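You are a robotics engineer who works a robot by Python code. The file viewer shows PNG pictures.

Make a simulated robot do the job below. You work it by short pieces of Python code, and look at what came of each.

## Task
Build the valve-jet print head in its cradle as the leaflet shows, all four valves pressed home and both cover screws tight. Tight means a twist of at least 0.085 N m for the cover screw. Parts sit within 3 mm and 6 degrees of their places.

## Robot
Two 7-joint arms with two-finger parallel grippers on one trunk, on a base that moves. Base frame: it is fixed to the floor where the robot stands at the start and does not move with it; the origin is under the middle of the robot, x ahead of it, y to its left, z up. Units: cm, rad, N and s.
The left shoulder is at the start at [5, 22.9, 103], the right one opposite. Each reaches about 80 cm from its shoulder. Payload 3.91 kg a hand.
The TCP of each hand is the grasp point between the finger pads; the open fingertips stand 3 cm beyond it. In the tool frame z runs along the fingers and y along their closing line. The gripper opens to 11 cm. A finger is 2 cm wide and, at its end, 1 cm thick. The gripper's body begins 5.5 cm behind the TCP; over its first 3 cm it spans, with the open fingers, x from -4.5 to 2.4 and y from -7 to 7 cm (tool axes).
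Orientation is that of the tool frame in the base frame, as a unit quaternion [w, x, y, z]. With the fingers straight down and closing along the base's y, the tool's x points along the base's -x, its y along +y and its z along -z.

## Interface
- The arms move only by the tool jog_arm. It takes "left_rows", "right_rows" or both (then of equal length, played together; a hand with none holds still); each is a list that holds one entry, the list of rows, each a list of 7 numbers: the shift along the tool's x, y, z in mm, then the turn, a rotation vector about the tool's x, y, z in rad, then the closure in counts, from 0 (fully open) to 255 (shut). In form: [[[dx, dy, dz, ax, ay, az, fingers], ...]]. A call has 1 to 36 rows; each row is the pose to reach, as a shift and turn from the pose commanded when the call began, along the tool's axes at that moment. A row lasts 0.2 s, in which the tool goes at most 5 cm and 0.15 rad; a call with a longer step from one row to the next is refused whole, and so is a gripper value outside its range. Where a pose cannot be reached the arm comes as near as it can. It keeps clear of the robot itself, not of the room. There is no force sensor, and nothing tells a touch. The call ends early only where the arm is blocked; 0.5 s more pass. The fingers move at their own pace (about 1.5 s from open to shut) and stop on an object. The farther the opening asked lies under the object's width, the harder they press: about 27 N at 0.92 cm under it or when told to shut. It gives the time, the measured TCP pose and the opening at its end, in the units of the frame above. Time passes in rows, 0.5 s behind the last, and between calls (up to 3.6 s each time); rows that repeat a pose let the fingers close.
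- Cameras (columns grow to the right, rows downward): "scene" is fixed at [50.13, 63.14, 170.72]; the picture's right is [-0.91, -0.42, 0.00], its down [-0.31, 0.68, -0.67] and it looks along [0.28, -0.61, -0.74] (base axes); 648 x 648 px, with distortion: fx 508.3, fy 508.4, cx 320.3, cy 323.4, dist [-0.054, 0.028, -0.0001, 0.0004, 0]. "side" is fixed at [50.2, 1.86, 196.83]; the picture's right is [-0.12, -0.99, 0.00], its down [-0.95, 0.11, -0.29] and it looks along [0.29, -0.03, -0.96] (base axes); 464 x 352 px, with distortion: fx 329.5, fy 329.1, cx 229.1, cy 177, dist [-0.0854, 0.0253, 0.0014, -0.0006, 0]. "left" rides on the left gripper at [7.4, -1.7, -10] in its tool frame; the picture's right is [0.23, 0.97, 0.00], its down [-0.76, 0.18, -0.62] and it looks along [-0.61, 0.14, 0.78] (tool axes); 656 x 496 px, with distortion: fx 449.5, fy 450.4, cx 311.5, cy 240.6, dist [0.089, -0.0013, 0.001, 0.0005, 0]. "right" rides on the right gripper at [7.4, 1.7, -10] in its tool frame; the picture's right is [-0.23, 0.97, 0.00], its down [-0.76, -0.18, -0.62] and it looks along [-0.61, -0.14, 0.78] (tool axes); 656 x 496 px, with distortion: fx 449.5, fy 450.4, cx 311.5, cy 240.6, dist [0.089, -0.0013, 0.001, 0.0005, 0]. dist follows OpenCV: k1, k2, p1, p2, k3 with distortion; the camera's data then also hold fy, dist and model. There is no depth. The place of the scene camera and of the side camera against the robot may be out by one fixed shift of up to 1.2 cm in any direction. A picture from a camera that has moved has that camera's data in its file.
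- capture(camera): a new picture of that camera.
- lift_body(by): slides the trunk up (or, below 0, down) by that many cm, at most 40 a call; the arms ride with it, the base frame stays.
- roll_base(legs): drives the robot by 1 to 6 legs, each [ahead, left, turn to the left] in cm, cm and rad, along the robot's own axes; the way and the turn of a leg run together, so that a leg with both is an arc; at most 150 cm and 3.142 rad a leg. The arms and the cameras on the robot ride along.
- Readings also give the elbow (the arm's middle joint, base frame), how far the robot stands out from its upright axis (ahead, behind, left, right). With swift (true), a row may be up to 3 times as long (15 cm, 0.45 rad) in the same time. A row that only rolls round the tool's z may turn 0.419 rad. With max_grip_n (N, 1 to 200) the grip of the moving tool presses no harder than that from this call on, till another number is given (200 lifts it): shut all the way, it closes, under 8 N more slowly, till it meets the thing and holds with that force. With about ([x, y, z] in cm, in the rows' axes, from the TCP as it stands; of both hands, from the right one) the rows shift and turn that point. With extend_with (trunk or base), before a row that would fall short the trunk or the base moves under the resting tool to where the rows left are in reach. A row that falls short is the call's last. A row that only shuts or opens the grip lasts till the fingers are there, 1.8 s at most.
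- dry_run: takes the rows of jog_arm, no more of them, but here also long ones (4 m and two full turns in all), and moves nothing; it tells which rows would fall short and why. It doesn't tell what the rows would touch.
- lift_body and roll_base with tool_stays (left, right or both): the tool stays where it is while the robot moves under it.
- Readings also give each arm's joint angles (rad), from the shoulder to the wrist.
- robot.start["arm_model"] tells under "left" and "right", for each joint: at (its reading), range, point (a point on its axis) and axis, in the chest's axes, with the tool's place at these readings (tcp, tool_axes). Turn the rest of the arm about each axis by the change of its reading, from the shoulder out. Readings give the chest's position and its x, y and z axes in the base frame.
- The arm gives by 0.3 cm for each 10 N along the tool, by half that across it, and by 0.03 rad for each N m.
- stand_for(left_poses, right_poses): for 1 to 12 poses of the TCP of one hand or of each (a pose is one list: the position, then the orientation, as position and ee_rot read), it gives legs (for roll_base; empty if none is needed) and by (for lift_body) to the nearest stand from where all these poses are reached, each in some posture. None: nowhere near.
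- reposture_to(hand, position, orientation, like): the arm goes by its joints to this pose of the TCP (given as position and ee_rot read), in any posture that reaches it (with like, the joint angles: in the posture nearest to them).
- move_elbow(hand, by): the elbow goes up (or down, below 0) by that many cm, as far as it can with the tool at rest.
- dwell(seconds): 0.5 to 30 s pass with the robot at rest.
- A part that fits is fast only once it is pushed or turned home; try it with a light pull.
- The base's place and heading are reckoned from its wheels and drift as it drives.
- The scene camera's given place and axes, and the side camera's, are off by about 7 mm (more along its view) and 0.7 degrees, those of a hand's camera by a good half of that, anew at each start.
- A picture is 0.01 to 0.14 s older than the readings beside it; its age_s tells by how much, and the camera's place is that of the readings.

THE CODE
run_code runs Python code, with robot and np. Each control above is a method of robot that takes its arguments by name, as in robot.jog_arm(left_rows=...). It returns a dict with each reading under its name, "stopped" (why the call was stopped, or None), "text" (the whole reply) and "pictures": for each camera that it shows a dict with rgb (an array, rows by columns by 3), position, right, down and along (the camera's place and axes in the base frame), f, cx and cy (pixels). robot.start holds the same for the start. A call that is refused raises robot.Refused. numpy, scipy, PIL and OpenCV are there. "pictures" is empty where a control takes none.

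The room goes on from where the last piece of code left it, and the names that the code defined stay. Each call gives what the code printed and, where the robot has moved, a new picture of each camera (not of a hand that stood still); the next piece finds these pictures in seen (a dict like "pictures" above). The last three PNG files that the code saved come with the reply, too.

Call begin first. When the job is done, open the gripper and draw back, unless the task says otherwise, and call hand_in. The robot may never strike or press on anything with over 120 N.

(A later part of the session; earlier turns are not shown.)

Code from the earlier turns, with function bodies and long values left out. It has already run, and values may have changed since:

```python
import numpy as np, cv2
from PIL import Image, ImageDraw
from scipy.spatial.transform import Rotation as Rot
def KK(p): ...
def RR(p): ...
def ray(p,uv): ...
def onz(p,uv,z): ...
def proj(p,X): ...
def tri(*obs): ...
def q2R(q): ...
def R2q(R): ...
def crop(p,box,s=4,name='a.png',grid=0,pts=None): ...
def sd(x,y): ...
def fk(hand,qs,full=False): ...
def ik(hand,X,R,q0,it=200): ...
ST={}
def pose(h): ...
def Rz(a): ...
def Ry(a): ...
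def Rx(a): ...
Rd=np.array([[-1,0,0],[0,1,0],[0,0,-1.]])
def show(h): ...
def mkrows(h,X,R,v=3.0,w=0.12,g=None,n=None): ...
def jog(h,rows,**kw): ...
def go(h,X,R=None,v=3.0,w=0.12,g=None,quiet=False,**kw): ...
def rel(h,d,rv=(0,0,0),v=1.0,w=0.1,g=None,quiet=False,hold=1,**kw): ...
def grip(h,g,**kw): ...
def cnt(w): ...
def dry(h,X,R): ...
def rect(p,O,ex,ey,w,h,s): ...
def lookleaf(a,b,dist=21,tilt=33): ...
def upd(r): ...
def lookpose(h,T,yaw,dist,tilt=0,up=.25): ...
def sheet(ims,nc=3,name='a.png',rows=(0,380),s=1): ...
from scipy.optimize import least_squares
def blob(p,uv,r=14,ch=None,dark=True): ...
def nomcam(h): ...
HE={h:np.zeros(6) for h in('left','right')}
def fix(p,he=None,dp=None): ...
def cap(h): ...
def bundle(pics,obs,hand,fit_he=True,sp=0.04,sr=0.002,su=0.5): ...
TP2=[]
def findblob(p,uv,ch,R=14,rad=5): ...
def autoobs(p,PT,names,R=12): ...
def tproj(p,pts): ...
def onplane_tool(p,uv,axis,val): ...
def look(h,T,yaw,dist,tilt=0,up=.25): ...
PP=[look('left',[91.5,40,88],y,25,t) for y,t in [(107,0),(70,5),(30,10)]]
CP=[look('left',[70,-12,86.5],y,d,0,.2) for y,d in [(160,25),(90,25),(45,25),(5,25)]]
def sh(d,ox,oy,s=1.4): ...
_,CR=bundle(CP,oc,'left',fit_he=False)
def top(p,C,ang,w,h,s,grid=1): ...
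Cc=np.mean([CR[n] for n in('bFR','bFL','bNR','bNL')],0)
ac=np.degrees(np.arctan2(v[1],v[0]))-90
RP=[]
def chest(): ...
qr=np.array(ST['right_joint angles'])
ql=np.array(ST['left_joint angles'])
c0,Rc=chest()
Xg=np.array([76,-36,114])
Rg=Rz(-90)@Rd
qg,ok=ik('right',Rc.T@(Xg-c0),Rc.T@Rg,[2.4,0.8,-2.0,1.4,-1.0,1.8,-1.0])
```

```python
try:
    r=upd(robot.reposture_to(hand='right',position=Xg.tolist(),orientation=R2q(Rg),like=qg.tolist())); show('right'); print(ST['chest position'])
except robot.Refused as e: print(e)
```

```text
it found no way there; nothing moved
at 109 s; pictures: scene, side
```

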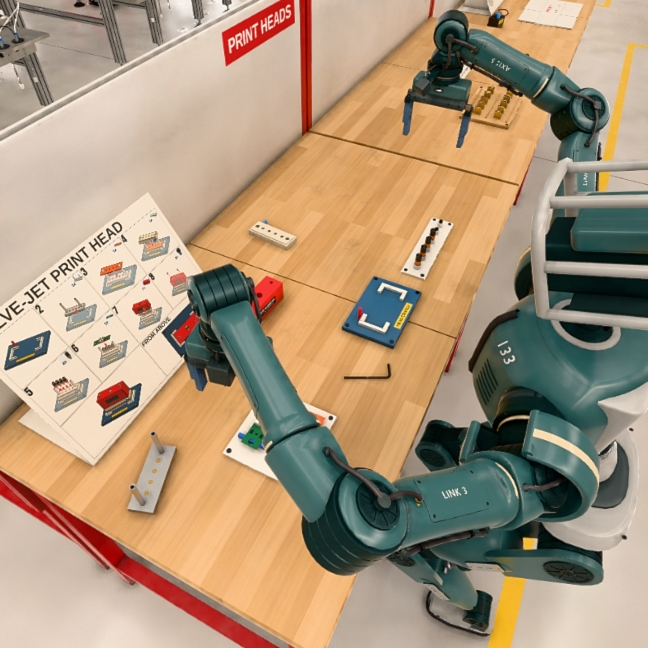

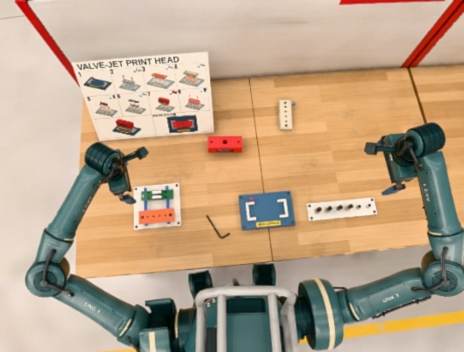

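```python
upd(robot.lift_body(by=8)); c0,Rc=chest(); print(c0)
for t in np.linspace(0,1,9)[1:]:
    qq=qr+(qg-qr)*t; X,R=fk('right',qq)
    try:
        r=upd(robot.reposture_to(hand='right',position=(Rc@X+c0).tolist(),orientation=R2q(Rc@R),like=qq.tolist())); show('right')
    except robot.Refused as e: print(t,e); break
print(ST['chest position'])
```

```text
[ 32.82  -0.01 110.61]
right [ 66.44 -50.73 122.24] rot [   2.927    8.355 -103.633] gap 11.0 q [ 0.094  2.091  0.283  1.337 -0.962  1.946 -1.337] el [38.6, -49.65, 127.12]
right [ 63.17 -55.18 117.12] rot [   1.094   19.336 -111.305] gap 11.0 q [ 0.426  2.025 -0.178  1.339 -0.864  1.861 -1.381] el [34.49, -51.04, 123.92]
right [ 63.78 -55.48 111.45] rot [  -3.11    28.982 -112.964] gap 11.0 q [ 0.803  1.758 -0.417  1.335 -0.981  1.944 -1.297] el [35.72, -53.64, 116.25]
right [ 67.5  -51.91 107.65] rot [  -6.287   34.842 -109.053] gap 11.0 q [ 0.881  1.581 -0.475  1.333 -0.995  1.957 -1.264] el [39.74, -54.0, 112.03]
right [ 72.06 -46.69 107.43] rot [  -7.485   34.902 -101.297] gap 11.0 q [ 1.332  1.389 -0.881  1.335 -1.047  1.986 -1.22 ] el [45.08, -53.02, 110.77]
right [ 75.5  -41.05 110.4 ] rot [ -5.758  28.247 -92.286] gap 11.0 q [ 1.761  1.234 -1.323  1.351 -1.054  1.967 -1.208] el [49.51, -51.16, 114.55]
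right [ 76.89 -37.2  115.25] rot [ -3.659  15.947 -87.483] gap 11.0 q [ 2.192  1.066 -1.756  1.36  -1.044  1.955 -1.185] el [51.63, -49.13, 120.89]
right [ 76.21 -36.   121.54] rot [  0.162   0.    -90.081] gap 11.0 q [ 2.541  0.895 -2.084  1.372 -1.061  1.958 -1.138] el [50.49, -46.02, 128.59]
[32.71, -0.01, 111.65]
at 122 s; pictures: scene, right, left, side
```

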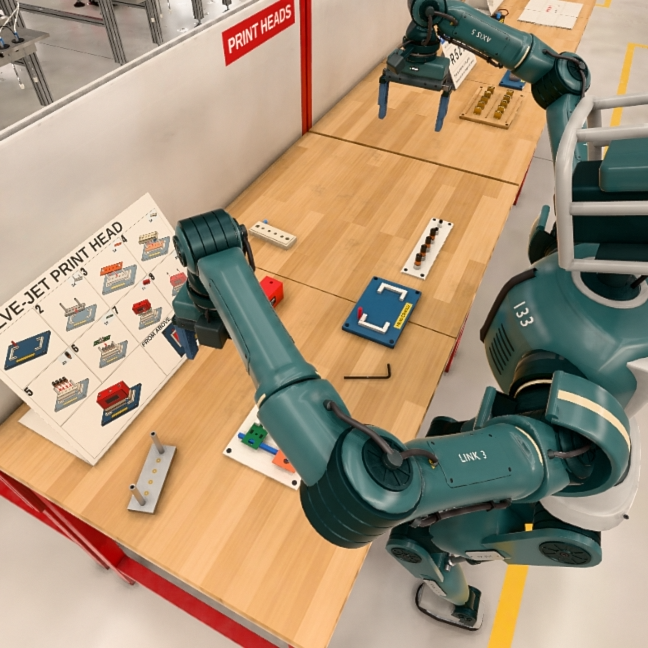

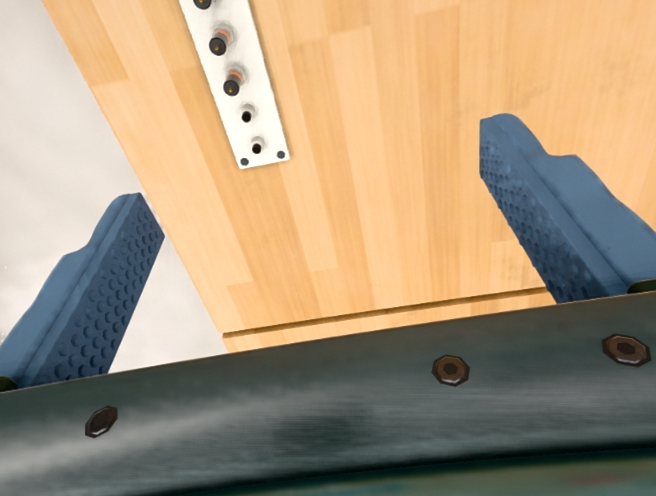

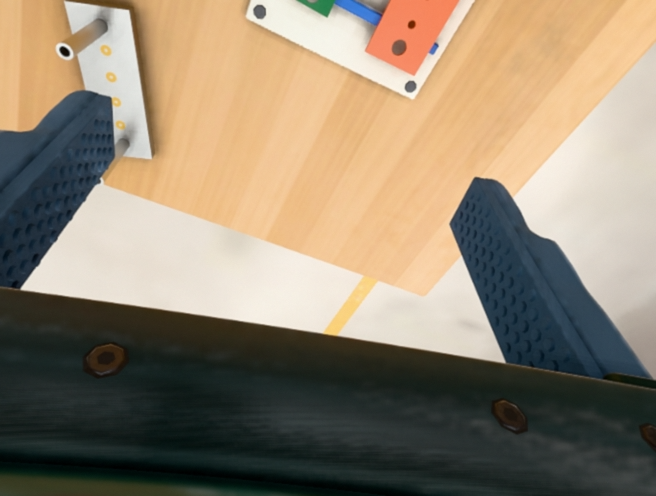

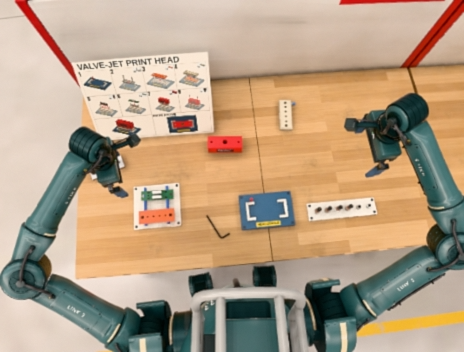

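```python
src5=r'''
def seg(a,b,N,n=None,w=(1,0,0),m=0.1):
    a=np.array(a,float);b=np.array(b,float);L=np.linalg.norm(b-a)
    n=n or max(2,int(L/0.25)); t=np.linspace(m/L,1-m/L,n)[:,None]
    return np.c_[a+(b-a)*t,np.tile((b-a)/L,(n,1)),np.tile(N,(n,1)),np.tile(w,(n,1))]
def circ(c,r,w=(1,0,0),n=20,a0=0,a1=360):
    a=np.radians(np.linspace(a0,a1,n,endpoint=(a1-a0<360))); N=np.c_[np.cos(a),np.sin(a),0*a]
    return np.c_[np.array(c)+r*N,-np.sin(a),np.cos(a),0*a,N,np.tile(w,(n,1))]
def box(x0,x1,y0,y1,z,w=(1,0,0),ns=(None,None),sides='abcd'):
    o=[]
    if 'a' in sides:o.append(seg((x0,y0,z),(x0,y1,z),(-1,0,0),ns[1],w))
    if 'b' in sides:o.append(seg((x1,y0,z),(x1,y1,z),(1,0,0),ns[1],w))
    if 'c' in sides:o.append(seg((x0,y0,z),(x1,y0,z),(0,-1,0),ns[0],w))
    if 'd' in sides:o.append(seg((x0,y1,z),(x1,y1,z),(0,1,0),ns[0],w))
    return np.vstack(o)
def xf(E,R,t): return np.c_[E[:,:3]@R.T+t,E[:,3:6]@R.T,E[:,6:9]@R.T,E[:,9:]]
def prj(p,X):
    c=(X-p['position'])@RR(p).T; x=c[:,0]/c[:,2]; y=c[:,1]/c[:,2]; k1,k2,p1,p2,_=p['dist']; r2=x*x+y*y; s=1+k1*r2+k2*r2*r2
    return np.c_[p['f']*(x*s+2*p1*x*y+p2*(r2+2*x*x))+p['cx'],p['fy']*(y*s+p1*(r2+2*y*y)+2*p2*x*y)+p['cy']]
def fingermask(p):
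    m=np.zeros(p['rgb'].shape[:2],np.uint8)
    if 'hand' not in p: return m
    X,R=p['tcp']; q=fix(p); g=p.get('gap',11)/2
    for s in(-1,1):
        for bx in ([(x,s*y,z) for x in(-1.05,1.05) for y in(g-.02,g+1.15) for z in(3.0,-5)],[(x,s*y,z) for x in(-1.15,1.2) for y in(g+.3,g+1.7) for z in(.6,-5)]):
            cv2.fillConvexPoly(m,cv2.convexHull(prj(q,X+np.array(bx)@R.T).astype(np.int32)),1)
    a,b=((285,380) if p['hand']=='left' else (388,287))
    cv2.fillConvexPoly(m,np.array([[0,a],[656,b],[656,496],[0,496]]),1)
    return m
def measure(p,E,S=6,thr=4,mask=None):
    if '_f' not in p: p['_f']=cv2.GaussianBlur(p['rgb'].astype(np.float32),(0,0),.6)
    u=prj(p,E[:,:3]); t=prj(p,E[:,:3]+.01*E[:,3:6])-u; o=prj(p,E[:,:3]+.01*E[:,6:9])-u
    n=np.c_[-t[:,1],t[:,0]]; n/=np.linalg.norm(n,axis=1)[:,None]; n*=np.sign((n*o).sum(1))[:,None]
    s=np.arange(-S-1,S+1.01,.25); q=(u[:,None]+s[None,:,None]*n[:,None]).astype(np.float32)
    tt=np.c_[-n[:,1],n[:,0]].astype(np.float32)
    pr=sum(cv2.remap(p['_f'],q[...,0]+k*tt[:,:1],q[...,1]+k*tt[:,1:],cv2.INTER_CUBIC) for k in(-1,0,1))/3
    pr=(pr*E[:,None,9:12]).sum(2); g=(pr[:,:-4]-pr[:,4:]); s2=s[2:-2]
    gw=g*np.exp(-.5*(s2/(1.2*S))**2); k=gw[:,1:-1].argmax(1)+1; i=np.arange(len(k))
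    a,b,c=g[i,k-1],g[i,k],g[i,k+1]; d=s2[k]+.25*np.clip(.5*(a-c)/np.minimum(a-2*b+c,-1e-6),-1,1)
    H,W=p['rgb'].shape[:2]; m=u+d[:,None]*n
    ok=(b>thr)&(np.abs(d)<S)&(m[:,0]>3)&(m[:,0]<W-4)&(m[:,1]>3)&(m[:,1]<H-4)
    if mask is not None:
        for z in (m,u): ok&=mask[np.clip(z[:,1],0,H-1).astype(int),np.clip(z[:,0],0,W-1).astype(int)]==0
    return m,n,ok
def efit(fn,x0,Ss=(10,5,3,2),prior=None,thr=4,masks=None,verb=True):
    """fn(x)-> list of (pic,E)"""
    x=np.array(x0,float); x0=x.copy()
    if masks is None: masks=[fingermask(p) for p,E in fn(x)]
    for S in Ss:
        M=[measure(p,E,S,thr,mk) for (p,E),mk in zip(fn(x),masks)]
        def f(y):
            r=[((prj(p,E[ok,:3])-m[ok])*n[ok]).sum(1) for (p,E),(m,n,ok) in zip(fn(y),M)]
            if prior is not None: r.append((y-x0)/np.array(prior)*.5)
            return np.concatenate(r)
        s=least_squares(f,x,loss='cauchy',f_scale=max(.4,S/5),x_scale='jac'); x=s.x
    if verb: print('n',[int(m[2].sum()) for m in M],'of',[len(m[2]) for m in M],'med res %.2f'%np.median(np.abs(s.fun)))
    efit.M=M
    return x
def overlay(p,E,box_=None,s=3,name=None,col=(255,0,255),pad=20):
    u=prj(p,E[:,:3])
    if box_ is None: box_=(max(0,u[:,0].min()-pad),max(0,u[:,1].min()-pad),min(655,u[:,0].max()+pad),min(495,u[:,1].max()+pad))
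    im=crop(p,box_,s,None); d=ImageDraw.Draw(im)
    for a,b in u:
        X=(a-int(box_[0])+.5)*s-.5;Y=(b-int(box_[1])+.5)*s-.5; d.rectangle([X-.6,Y-.6,X+.6,Y+.6],fill=col)
    if name: im.save(name)
    return im
def cap(h):
    r=robot.capture(camera=h); p=r['pictures'][h]
    if h in('left','right'):
        p['tcp']=pose(h); p['hand']=h; p['raw']=(p['position'],RR(p)); p['q']=np.array(ST[h+'_joint angles']); p['gap']=ST[h+'_finger_gap']; p=fix(p)
    return p
def cradleE(m):
    bx,by,bz,l0,l1,ly,ae,sx,sy,sr=m
    o=[box(l0,l1,-ly,ly,0,(1,0,0),(4,24))]
    for s in(-1,1):
        o.append(seg((-bx,s*by,bz),(bx,s*by,bz),(0,s,0),18))
        for t in(-1,1):
            o.append(seg((t*bx,s*ae,bz),(t*bx,s*by,bz),(t,0,0),9))
            o.append(seg((t*bx,s*ae,bz),(t*(bx-.7),s*ae,bz),(0,-s,0),3))
            o.append(circ((t*sx,s*sy,0.02),sr,(0,0,-1),n=12))
    return np.vstack(o)
def RV(v): return Rot.from_rotvec(v).as_matrix()
'''
exec(src5); open('h5.py','w').write(src5)
C0=np.array([Cc[0],Cc[1],87.37]); R0=Rz(ac)
for n in('FL','NL','lFL','lNL','lFR','lNR'): print(n,R0.T@(CR[n]-C0))
m0=[3.04,6.81,.65,-5.37,-4.01,4.0,3.95,5.1,8.08,.47]
pics=CP+RP
# per-picture pose first
dps=[]
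for p in pics:
    E0=cradleE(m0)
    x=efit(lambda x:[(fix(p),xf(E0,RV(x[3:])@R0,C0+x[:3]))],np.zeros(6),Ss=(16,12,8,5,3,2),prior=[1,1,1,.02,.02,.02]); dps.append(x); print(x[:3],np.degrees(x[3:]))
sheet([overlay(fix(p),xf(cradleE(m0),RV(x[3:])@R0,C0+x[:3]),(0,0,656,340),1) for p,x in zip(pics,dps)],nc=3)
```

```text
FL [ 5.114  8.089 -0.008]
NL [-5.062  8.09   0.   ]
lFL [-4.013  3.99  -0.011]
lNL [-5.365  3.983  0.039]
lFR [-4.002 -3.99   0.043]
lNR [-5.368 -4.005 -0.019]
n [167] of [188] med res 0.16
[ 0.009 -0.054  0.08 ] [-0.003 -0.247 -0.156]
n [139] of [188] med res 0.17
[ 0.08  -0.131  0.045] [-0.082  0.071 -0.102]
n [155] of [188] med res 0.22
[-0.054 -0.015  0.18 ] [0.053 0.237 0.095]
n [170] of [188] med res 0.16
[-0.061  0.11   0.145] [-0.036  0.16  -0.09 ]
n [188] of [188] med res 0.18
[ 0.221 -0.459 -0.015] [-0.394  0.077  0.164]
n [172] of [188] med res 0.15
[ 0.071 -0.403  0.014] [-0.373  0.204  0.164]
n [165] of [188] med res 0.18
[-0.211 -0.363 -0.114] [-0.085  0.407  0.204]
n [155] of [188] med res 0.20
[-0.238 -0.351 -0.194] [-0.043  0.29   0.35 ]
n [188] of [188] med res 0.19
[-0.221 -0.445 -0.173] [-0.275  0.39   0.322]
n [188] of [188] med res 0.21
[-0.301 -0.284 -0.154] [-0.152  0.342  0.386]
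n [187] of [188] med res 0.17
[-0.134  0.265 -0.078] [0.323 0.054 0.206]
n [179] of [188] med res 0.21
[-0.351  0.225 -0.231] [0.37  0.16  0.396]
n [153] of [188] med res 0.21
[-0.331 -0.082 -0.235] [-0.081  0.256  0.445]
n [156] of [188] med res 0.18
[-0.303  0.11  -0.136] [0.153 0.297 0.33 ]
at 122 s; pictures: a.png
```

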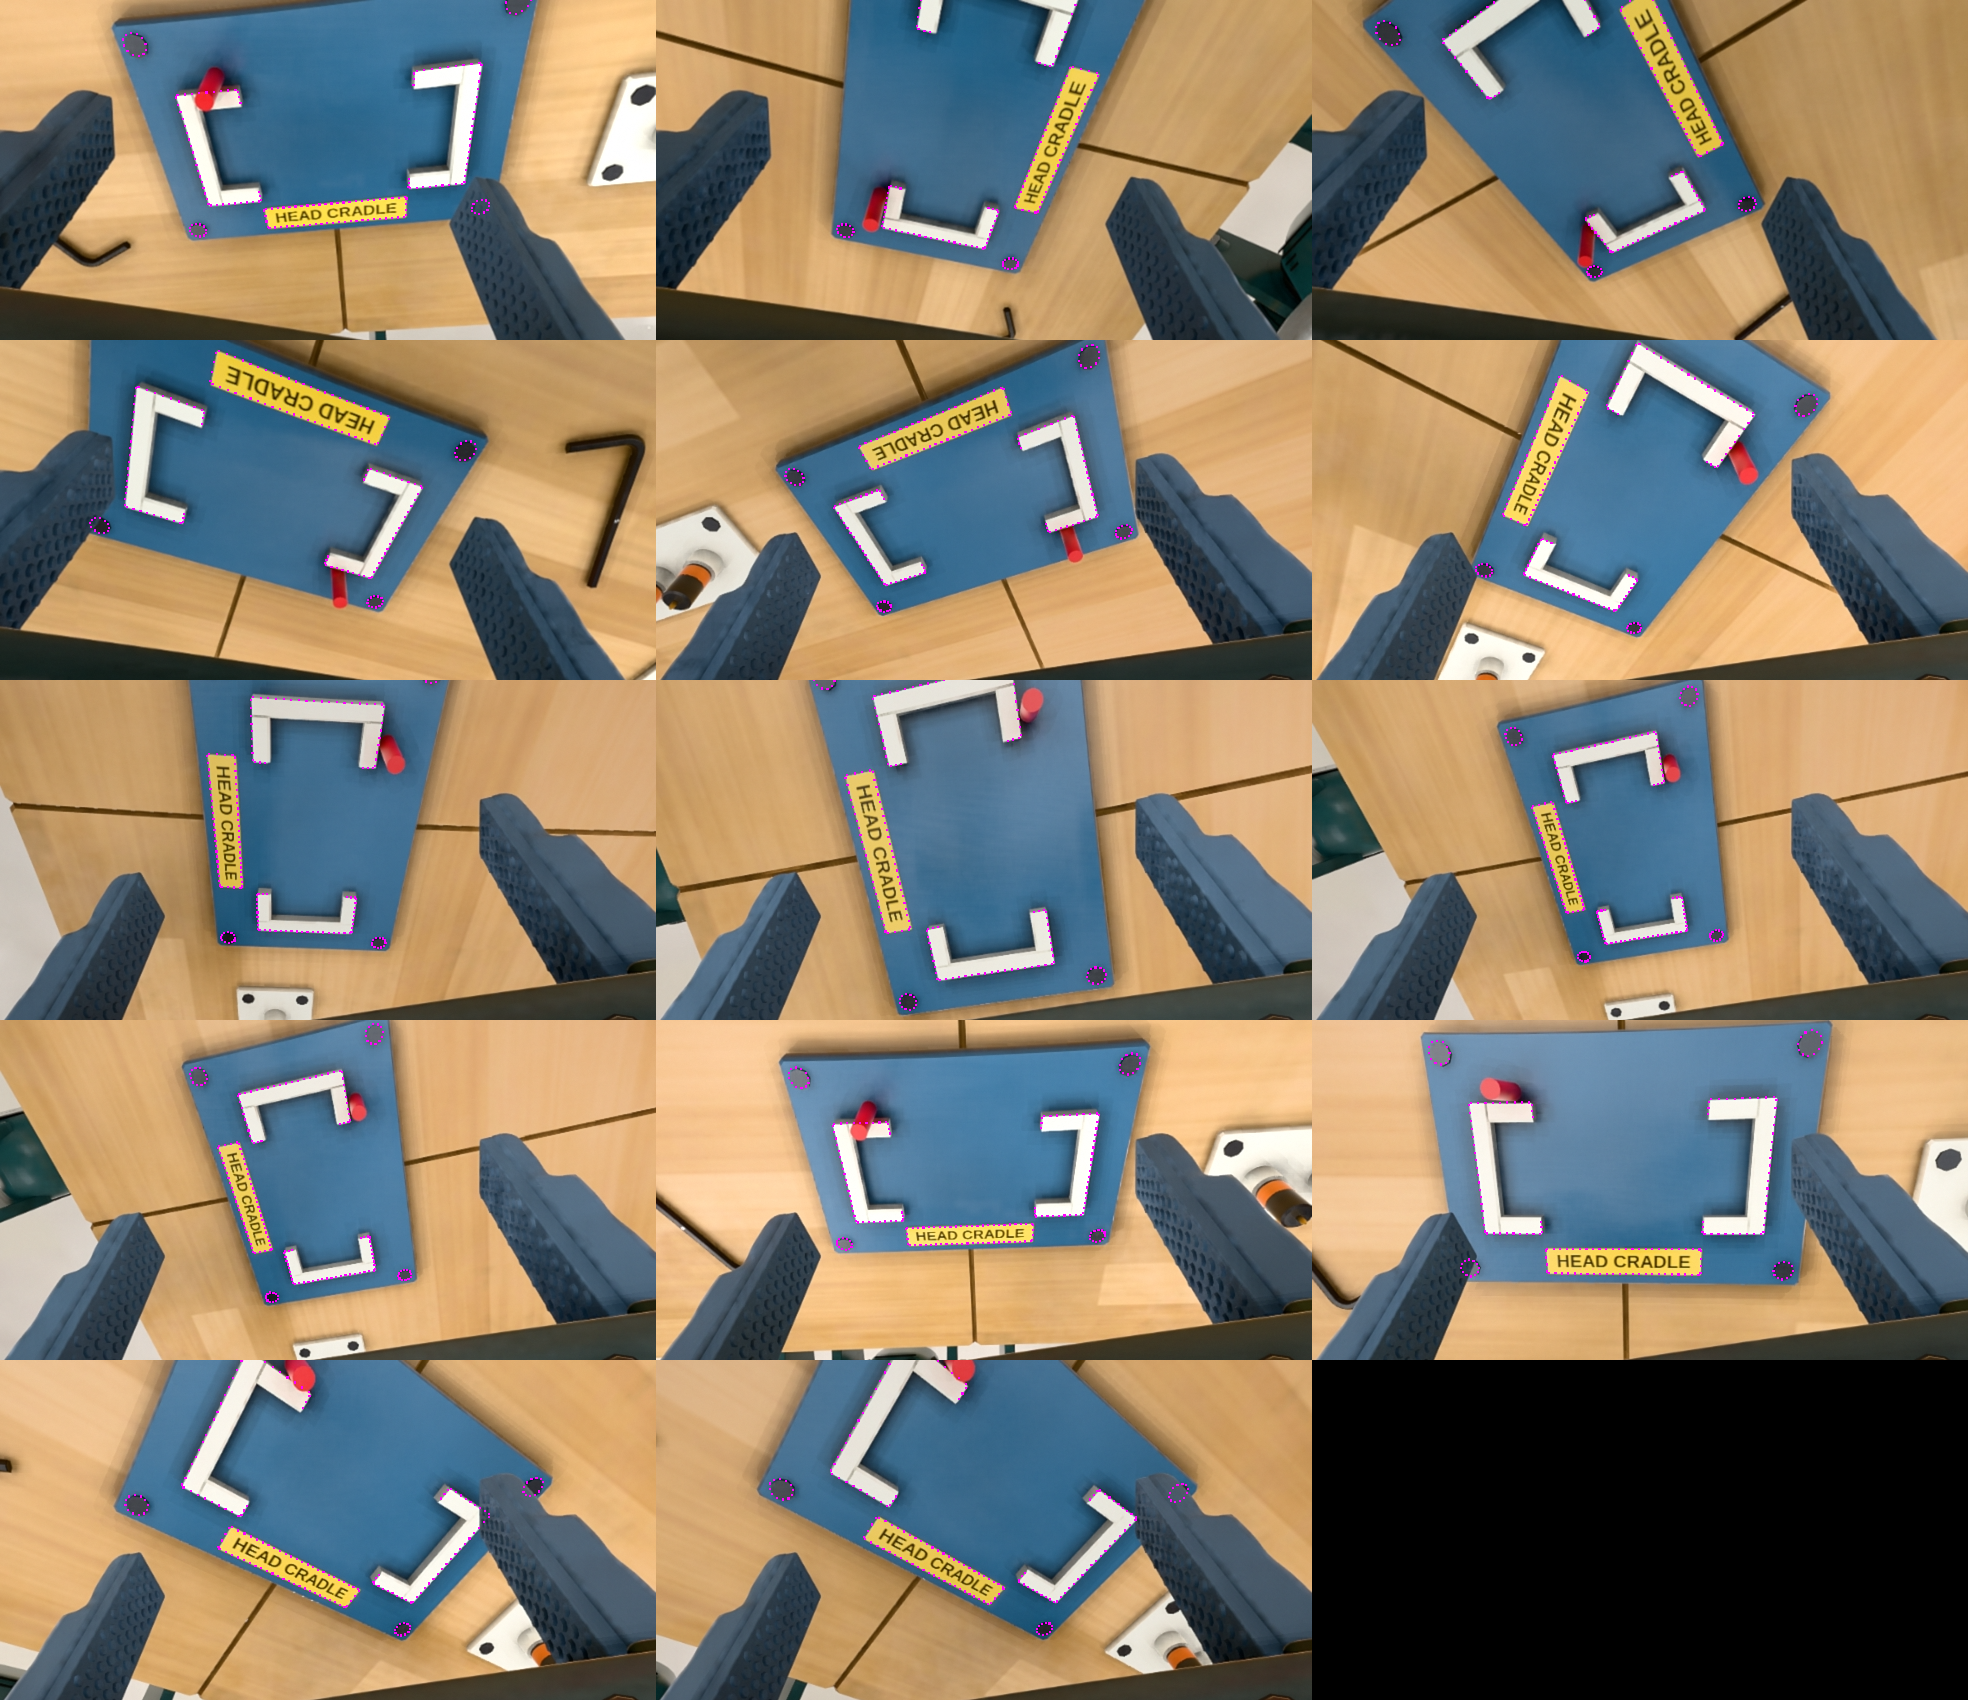

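```python
N=len(pics)
def fn(x):
    m=list(x[:10]); m[5]=4.0; E=cradleE(m)
    return [(fp,xf(E,RV(x[13+6*i:16+6*i])@R0,C0+x[10+6*i:13+6*i])) for i,fp in enumerate(fps)]
fps=[fix(p) for p in pics]
x=efit(fn,np.r_[m0,np.ravel(dps)],Ss=(2,2),prior=[.3]*10+[1,1,1,.05,.05,.05]*N); mC=x[:10].copy(); mC[5]=4; print(mC)
EC=cradleE(mC)
for p in TP2[:6]:
    X,R=p['tcp']; print(R.T@(p['raw'][0]-X), np.degrees(Rot.from_matrix(p['raw'][1]@R@nomcam('left')[1].T).as_rotvec()))
go('right',[70,-28,106],Rz(-60)@Rd)
RP2=[]
for y,d,t in [(-10,26,0),(-20,24,28),(-50,24,0),(-90,27,0),(-90,22,-22),(-90,34,0),(-90,25,25),(-130,24,20),(-170,26,0),(-170,22,-20)]:
    RP2.append(look('right',[70,-13.4,87.5],y,d,t,.2)); show('right')
```

```text
n [168, 139, 155, 170, 188, 172, 166, 156, 188, 188, 187, 180, 153, 156] of [188, 188, 188, 188, 188, 188, 188, 188, 188, 188, 188, 188, 188, 188] med res 0.08
[ 3.045  6.832  0.655 -5.396 -3.97   4.     3.969  5.08   8.069  0.497]
[  7.426  -1.55  -10.059] [-0.248  0.023  0.091]
[ 7.346 -1.719 -9.894] [-0.162 -0.126  0.082]
[  7.269  -1.712 -10.09 ] [-0.13   0.015  0.055]
[ 7.362 -1.612 -9.958] [-0.067 -0.153  0.175]
[ 7.233 -1.734 -9.978] [-0.118 -0.019  0.085]
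[ 7.414 -1.68  -9.877] [-0.029 -0.159  0.061]
right [ 69.85 -28.05 106.02] rot [  0.073  -0.355 -60.002] gap 11.0 q [ 2.389  1.107 -2.075  2.054 -1.161  1.634 -1.218] el [49.3, -49.63, 122.06]
right [ 65.87 -11.58 100.6 ] rot [ 0.055  0.695 -9.87 ] gap 11.0 q [ 2.185  0.663 -1.932  2.192 -1.141  1.339 -1.573] el [59.34, -40.21, 125.78]
right [62.36 -9.89 95.88] rot [  0.369 -28.155 -20.396] gap 11.0 q [ 2.264  0.298 -2.039  2.512 -1.669  1.293 -0.651] el [61.38, -30.05, 130.35]
right [ 68.61 -10.48  98.9 ] rot [ -0.056  -0.152 -49.542] gap 11.0 q [ 2.162  0.581 -1.997  2.103 -1.176  1.278 -0.913] el [61.04, -38.35, 125.82]
right [ 71.04  -8.52 101.45] rot [ -0.161  -0.163 -90.648] gap 11.0 q [ 2.251  0.476 -2.051  1.963 -1.042  1.26  -0.302] el [60.48, -35.4, 128.89]
right [ 70.49 -14.72  97.28] rot [  0.325  22.253 -89.606] gap 11.0 q [ 2.114  0.953 -2.093  2.142 -1.141  1.016 -0.564] el [54.94, -47.02, 120.74]
right [ 71.77  -5.53 107.56] rot [ -0.243  -0.242 -89.757] gap 11.0 q [ 2.311  0.387 -1.958  1.798 -0.913  1.391 -0.358] el [60.3, -32.97, 130.71]
right [70.89 -4.66 96.84] rot [  0.136 -25.163 -89.864] gap 11.0 q [ 2.189  0.023 -2.145  1.742 -1.04   1.449 -0.182] el [63.84, -21.66, 128.75]
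right [75.15 -8.52 97.06] rot [  -0.325  -19.633 -130.402] gap 11.0 q [ 2.129  0.19  -2.218  1.58  -0.888  1.456  0.182] el [64.44, -27.1, 127.02]
right [ 74.35 -13.55 100.58] rot [   0.134    0.219 -170.244] gap 11.0 q [ 2.309  0.548 -2.222  1.913 -1.031  1.211  0.892] el [58.86, -37.42, 129.09]
right [ 69.27 -13.89  97.37] rot [  -0.188   19.905 -169.781] gap 11.0 q [ 2.302  0.726 -2.203  2.382 -1.632  1.052  1.417] el [57.12, -42.14, 127.11]
at 139 s; pictures: scene, right, side
```

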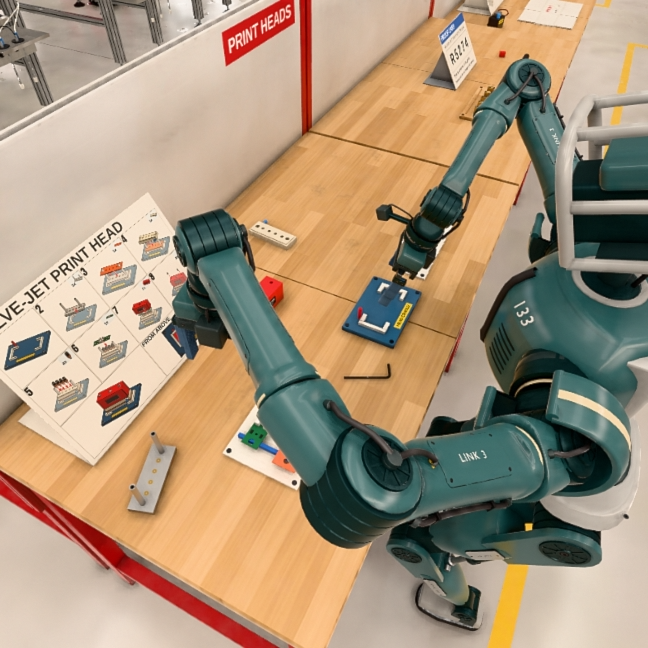

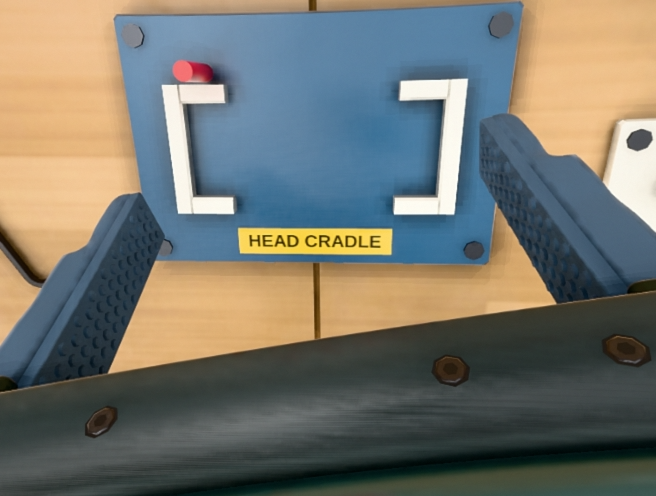

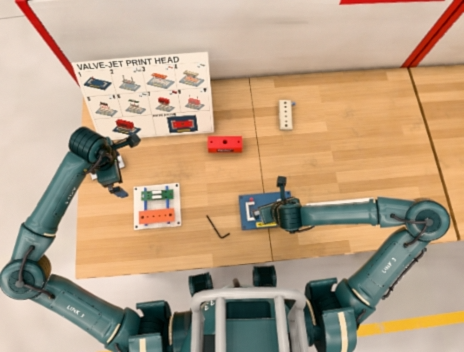

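```python
def pnp(p,E=None,Ss=(16,12,8,5,3,2),verb=False,mask=None):
    """camera pose from the cradle; returns picture with pose in the cradle-anchored base frame"""
    E=EC if E is None else E; q=fix(p)
    x=efit(lambda x:[(q,xf(E,RV(x[3:])@R0,C0+x[:3]))],np.zeros(6),Ss=Ss,prior=[.5,.5,.5,.01,.01,.01],verb=verb,masks=None if mask is None else [mask])
    D=RV(x[3:]); o=dict(q); o['position']=C0+D.T@(q['position']-C0-x[:3]); o['right'],o['down'],o['along']=RR(q)@D; o['dx']=x
    return o
def hefit(ps,mode):
    h=ps[0]['hand']; c,Rc=nomcam(h); tr=[pnp(p) for p in ps]
    def tcp(p):
        X,R=p['tcp']
        if mode=='tcp': return X,R
        R2=p['raw'][1].T@Rc; X2=p['raw'][0]-R2@c
        if mode=='raw': return X2,R2
        return (X+X2)/2,Rot.from_matrix([R,R2]).mean().as_matrix()
    def f(x):
        r=[]
        for p,t in zip(ps,tr):
            X,R=tcp(p); Rt=RR(t).T@RV(x[3:6])@Rc; Xt=t['position']-Rt@(c+x[:3])
            D=RV(x[9:12]); Xt=C0+D@(Xt-C0)+x[6:9]; Rt=D@Rt
            r.append(np.r_[Xt-X,Rot.from_matrix(Rt@R.T).as_rotvec()*25])
        return np.ravel(r)
    s=least_squares(f,np.zeros(12)); r=s.fun.reshape(-1,6)
    print(mode,'he',s.x[:3],np.degrees(s.x[3:6]),'off',s.x[6:9],np.degrees(s.x[9:]),'sd',r[:,:3].std(0),np.degrees(r[:,3:].std(0)/25))
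    return s.x,r
for ps in (RP,RP2):
    for m in('tcp','raw','avg'): x,r=hefit(ps,m)
```

```text
tcp he [0.24  0.252 0.268] [-0.107 -0.125 -0.335] off [ 0.096 -0.054 -0.433] [-0.046  0.016  0.08 ] sd [0.039 0.057 0.049] [0.075 0.054 0.076]
raw he [ 0.3    0.16  -0.225] [-0.058 -0.242 -0.136] off [-0.035 -0.14   0.086] [-0.017  0.031  0.242] sd [0.033 0.038 0.053] [0.072 0.064 0.04 ]
avg he [0.27  0.206 0.022] [-0.082 -0.184 -0.235] off [ 0.03  -0.097 -0.173] [-0.031  0.023  0.161] sd [0.028 0.036 0.038] [0.055 0.05  0.039]
tcp he [0.321 0.181 0.139] [-0.031 -0.343 -0.066] off [ 0.098  0.006 -0.312] [-0.088 -0.033  0.472] sd [0.055 0.108 0.056] [0.105 0.1   0.099]
raw he [0.378 0.122 0.119] [ 0.069 -0.444  0.171] off [ 0.059 -0.057 -0.225] [-0.123 -0.04   0.643] sd [0.03  0.095 0.08 ] [0.113 0.143 0.101]
avg he [0.35  0.151 0.129] [ 0.019 -0.393  0.053] off [ 0.079 -0.026 -0.269] [-0.105 -0.037  0.558] sd [0.025 0.092 0.058] [0.106 0.119 0.085]
at 139 s; pictures: none, as the robot has not moved
```

```python
HE['right']=np.r_[0.32,0.17,0.09,np.radians([-0.02,-0.3,-0.08])]
def cap(h):
    r=robot.capture(camera=h); p=r['pictures'][h]
    if h in('left','right'):
        X,R=pose(h); c,Rc=nomcam(h); p['hand']=h; p['raw']=(p['position'],RR(p)); R2=p['raw'][1].T@Rc; X2=p['raw'][0]-R2@c
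        p['tcp']=((X+X2)/2,Rot.from_matrix([R,R2]).mean().as_matrix())
        p['q']=np.array(ST[h+'_joint angles']); p['gap']=ST[h+'_finger_gap']; p=fix(p)
    return p
p=cap('right')
for uv,y in [((139,193),-5.5),((164,236),-5.5),((480,120),5.5),((480,177),5.5)]: print(onplane_tool(p,uv,1,y))
go('right',[70,-25,103],Rz(-120)@Rd,quiet=True)
VP=[look('right',[67.5,yy,88],y,d,t,.2) for yy,y,d,t in [(-34,-170,21,10),(-35,-90,23,0),(-34,-20,21,10),(-45,-20,17,10),(-45,-90,17,-10),(-45,-170,17,10)]]
sheet(VP,nc=3)
```

```text
[ 1.003 -5.5    2.926]
[-0.891 -5.5    2.973]
[1.102 5.5   2.834]
[-0.828  5.5    2.76 ]
at 155 s; pictures: scene, right, side, a.png
```

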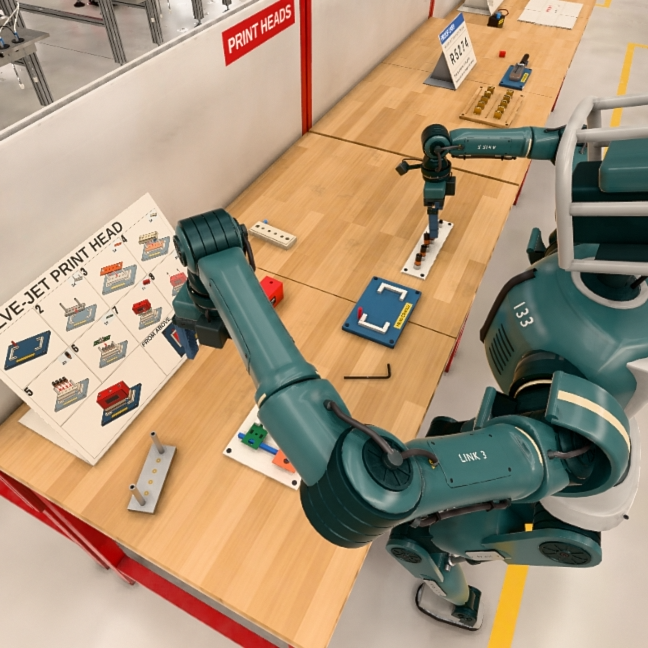

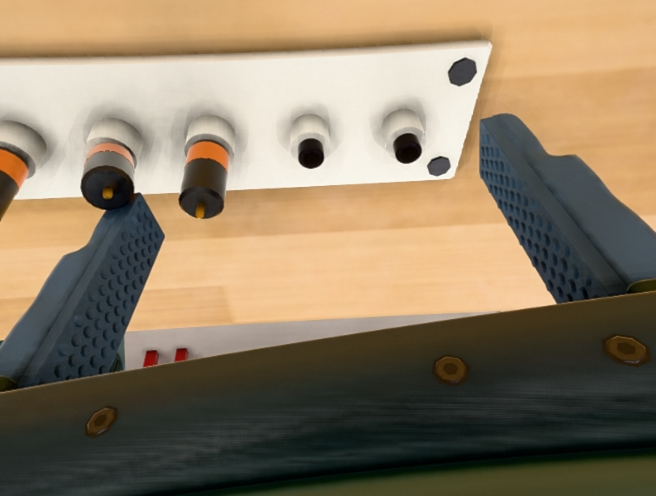

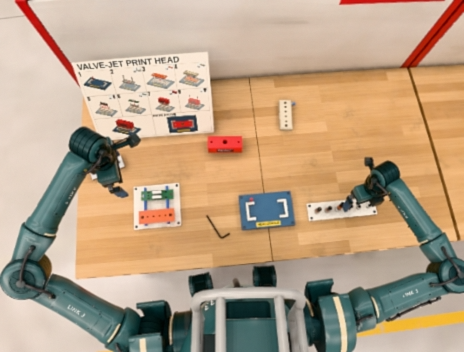

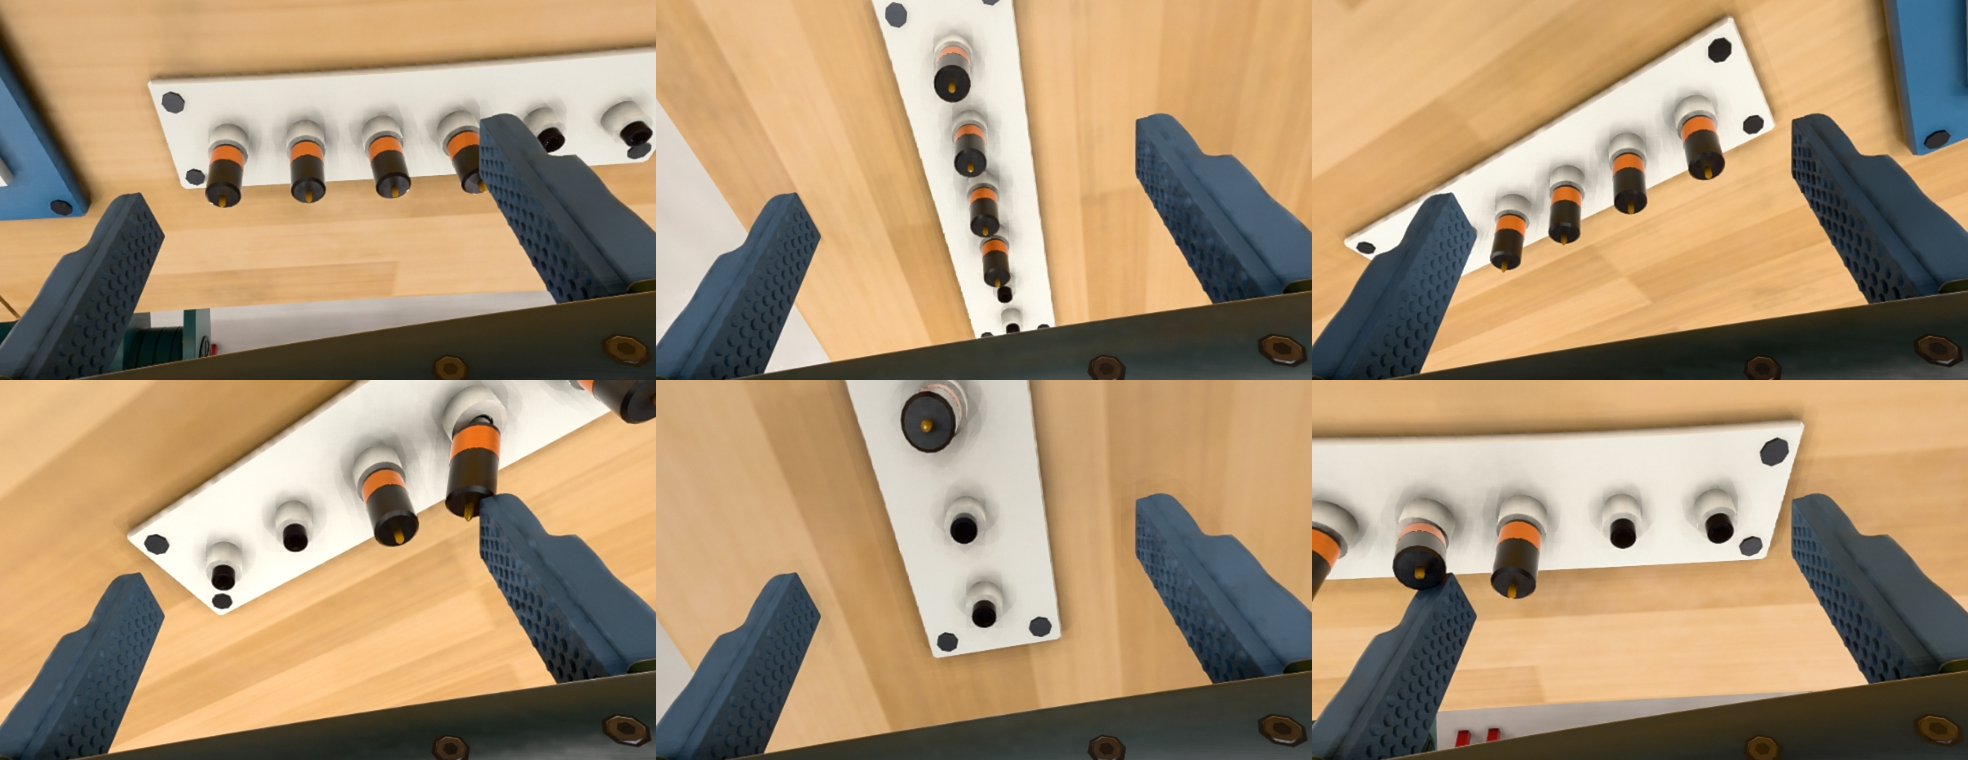

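```python
for p in VP: print(p['tcp'][0])
show('right')
rel('right',[0,0,6],v=1.5)
VP2=[look('right',[67.5,yy,88],y,d,t,.2) for yy,y,d,t in [(-38,-170,24,15),(-37,-90,24,0),(-38,-20,24,15)]]
for p in VP2: print(p['tcp'][0])
sheet([crop(p,(120,0,560,300),1.5,None) for p in VP2],nc=3)
```

```text
[ 71.185 -33.976  96.052]
[ 68.117 -32.098  98.446]
[ 64.193 -32.421  96.093]
[ 66.391 -44.198  93.685]
[ 67.547 -46.218  92.472]
[ 68.474 -44.745  92.994]
right [ 68.5  -44.66  92.96] rot [   0.254   -9.932 -169.654] gap 11.0 q [ 1.918  1.461 -1.944  1.847 -1.51   1.707  0.208] el [43.28, -53.13, 113.01]
right [ 68.5  -44.68  98.97] rot [   0.254   -9.932 -169.654] gap 11.0 q [ 2.     1.45  -1.857  1.831 -1.452  1.866  0.211] el [43.33, -53.02, 113.96]
[ 73.792 -37.737  97.892]
[ 68.114 -33.785  99.393]
[ 62.008 -35.11   98.138]
at 162 s; pictures: scene, right, side, a.png
```

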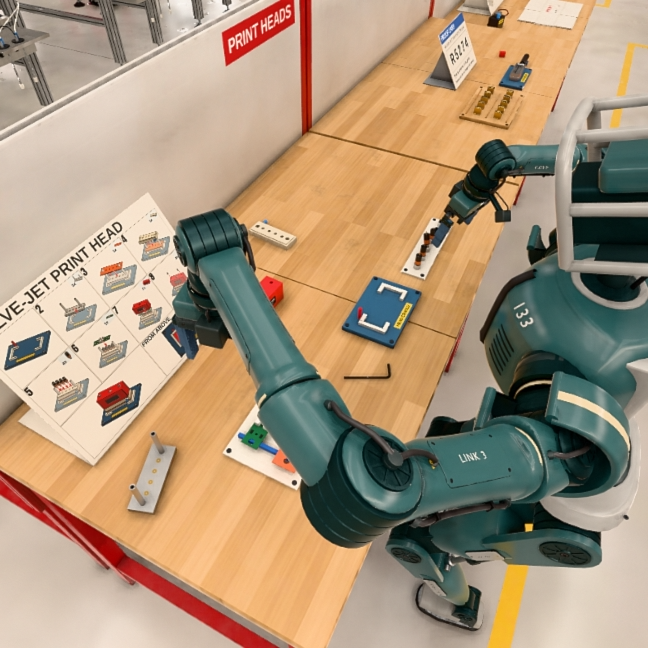

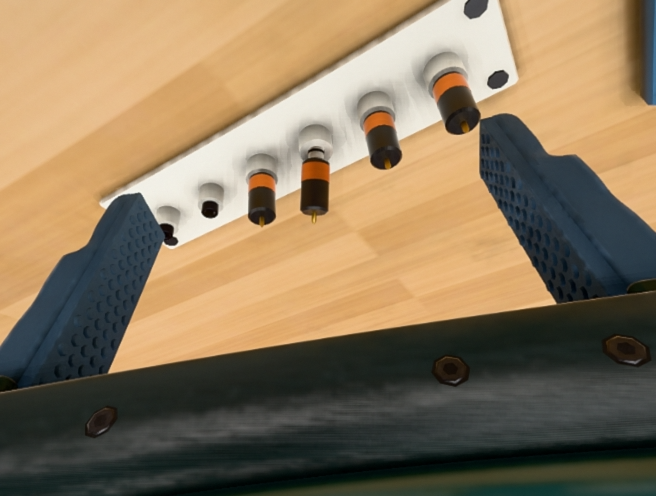

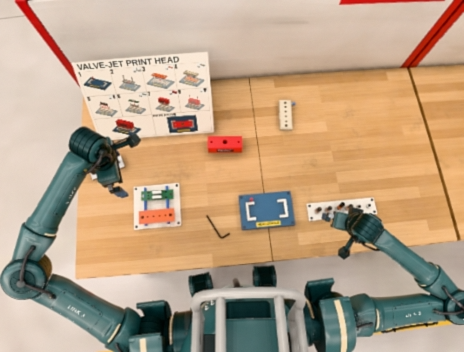

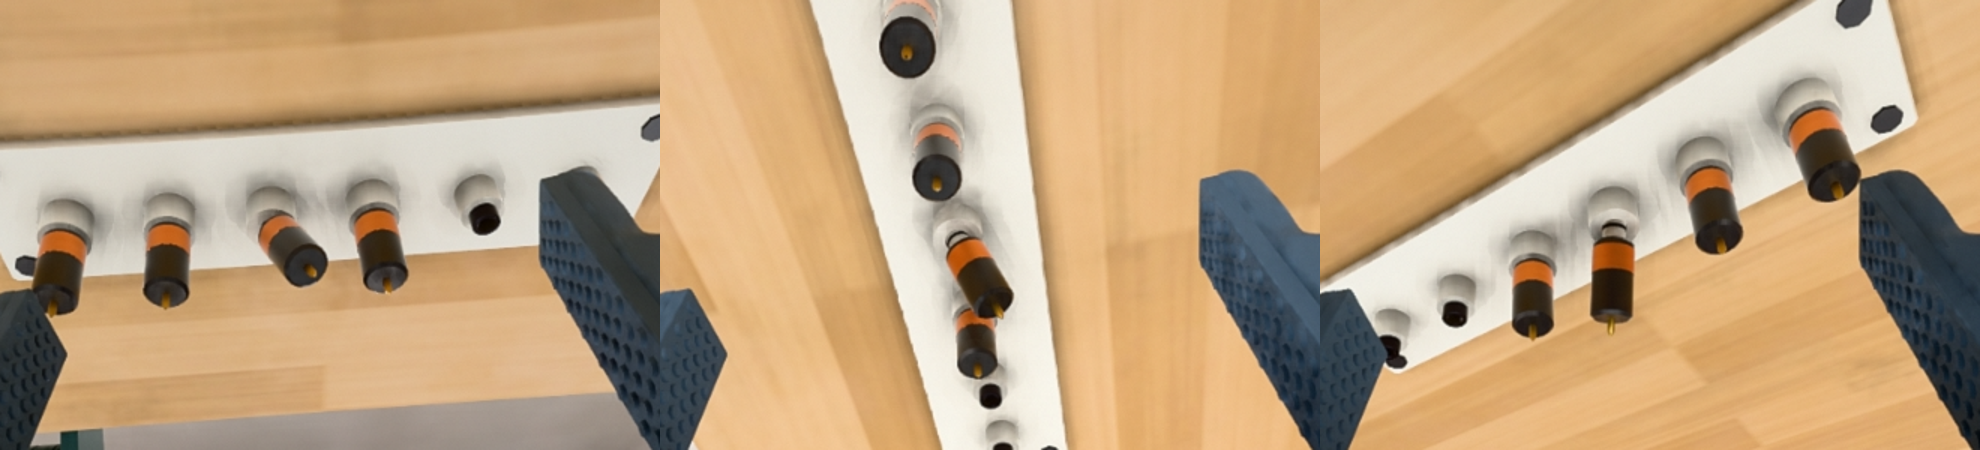

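```python
go('right',[70,-38,106],Rz(-60)@Rd,quiet=True)
def plateE(m,posts=True):
    hx,hy,py,ph,pr,ir=m
    o=[box(-hx,hx,-hy,hy,0,(0,0,1),(10,30))]
    for y in(-3,-1,1,3): o.append(circ((0,y,0),.36,(0,0,-1),10))
    if posts:
        for y in(-py,py): o.append(circ((0,y,ph),ir,(-.3,-.3,-.3),16))
    return np.vstack(o)
mP=[2.17,5.9,4.72,6.38,.4,.24]
Pc=np.array([91.82,40.49,87.16]); aP=17.37
go('left',[90,36,102],Rz(107.4)@Rd,g=cnt(7.5))
go('left',[Pc[0],Pc[1],97.5],Rz(107.4)@Rd); p1=cap('left')
fps=[fix(p) for p in PP]+[p1]
def fn(x):
    E=plateE(x[:6]); return [(fp,xf(E,Rz(aP+x[6])@RV(x[10+6*i:13+6*i]),Pc+x[7+6*i:10+6*i])) for i,fp in enumerate(fps)]
x=efit(fn,np.r_[mP,np.zeros(25)],Ss=(8,5,3,2),prior=[.3]*6+[1]+[.1,.1,.1,.003,.003,.003]*4); print(x[:7],x[7:].reshape(4,6)); mP=x[:6].copy()
sheet([overlay(p,E,(100,0,500,320),2) for p,E in fn(x)[2:]],nc=2)
```

```text
left [ 89.83  35.96 101.99] rot [ -0.024  -0.16  107.246] gap 7.52 q [ 1.967  0.716 -2.025  1.058 -1.225  1.56  -1.002] el [60.36, 41.93, 120.64]
left [91.91 40.49 97.52] rot [  0.16   -0.024 107.246] gap 7.52 q [ 1.84   0.689 -2.021  0.846 -1.232  1.508 -1.176] el [61.78, 41.67, 117.51]
n [135, 143, 146, 108] of [152, 152, 152, 152] med res 0.10
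[ 2.211  6.005  4.695  6.305  0.4    0.295 -0.009] [[-0.001 -0.1    0.176 -0.    -0.    -0.   ]
 [ 0.027 -0.07   0.162 -0.002 -0.002  0.001]
 [-0.058  0.019  0.104 -0.001  0.002  0.   ]
 [ 0.049 -0.087  0.129 -0.004  0.001 -0.001]]
at 167 s; pictures: scene, right, left, side, a.png
```

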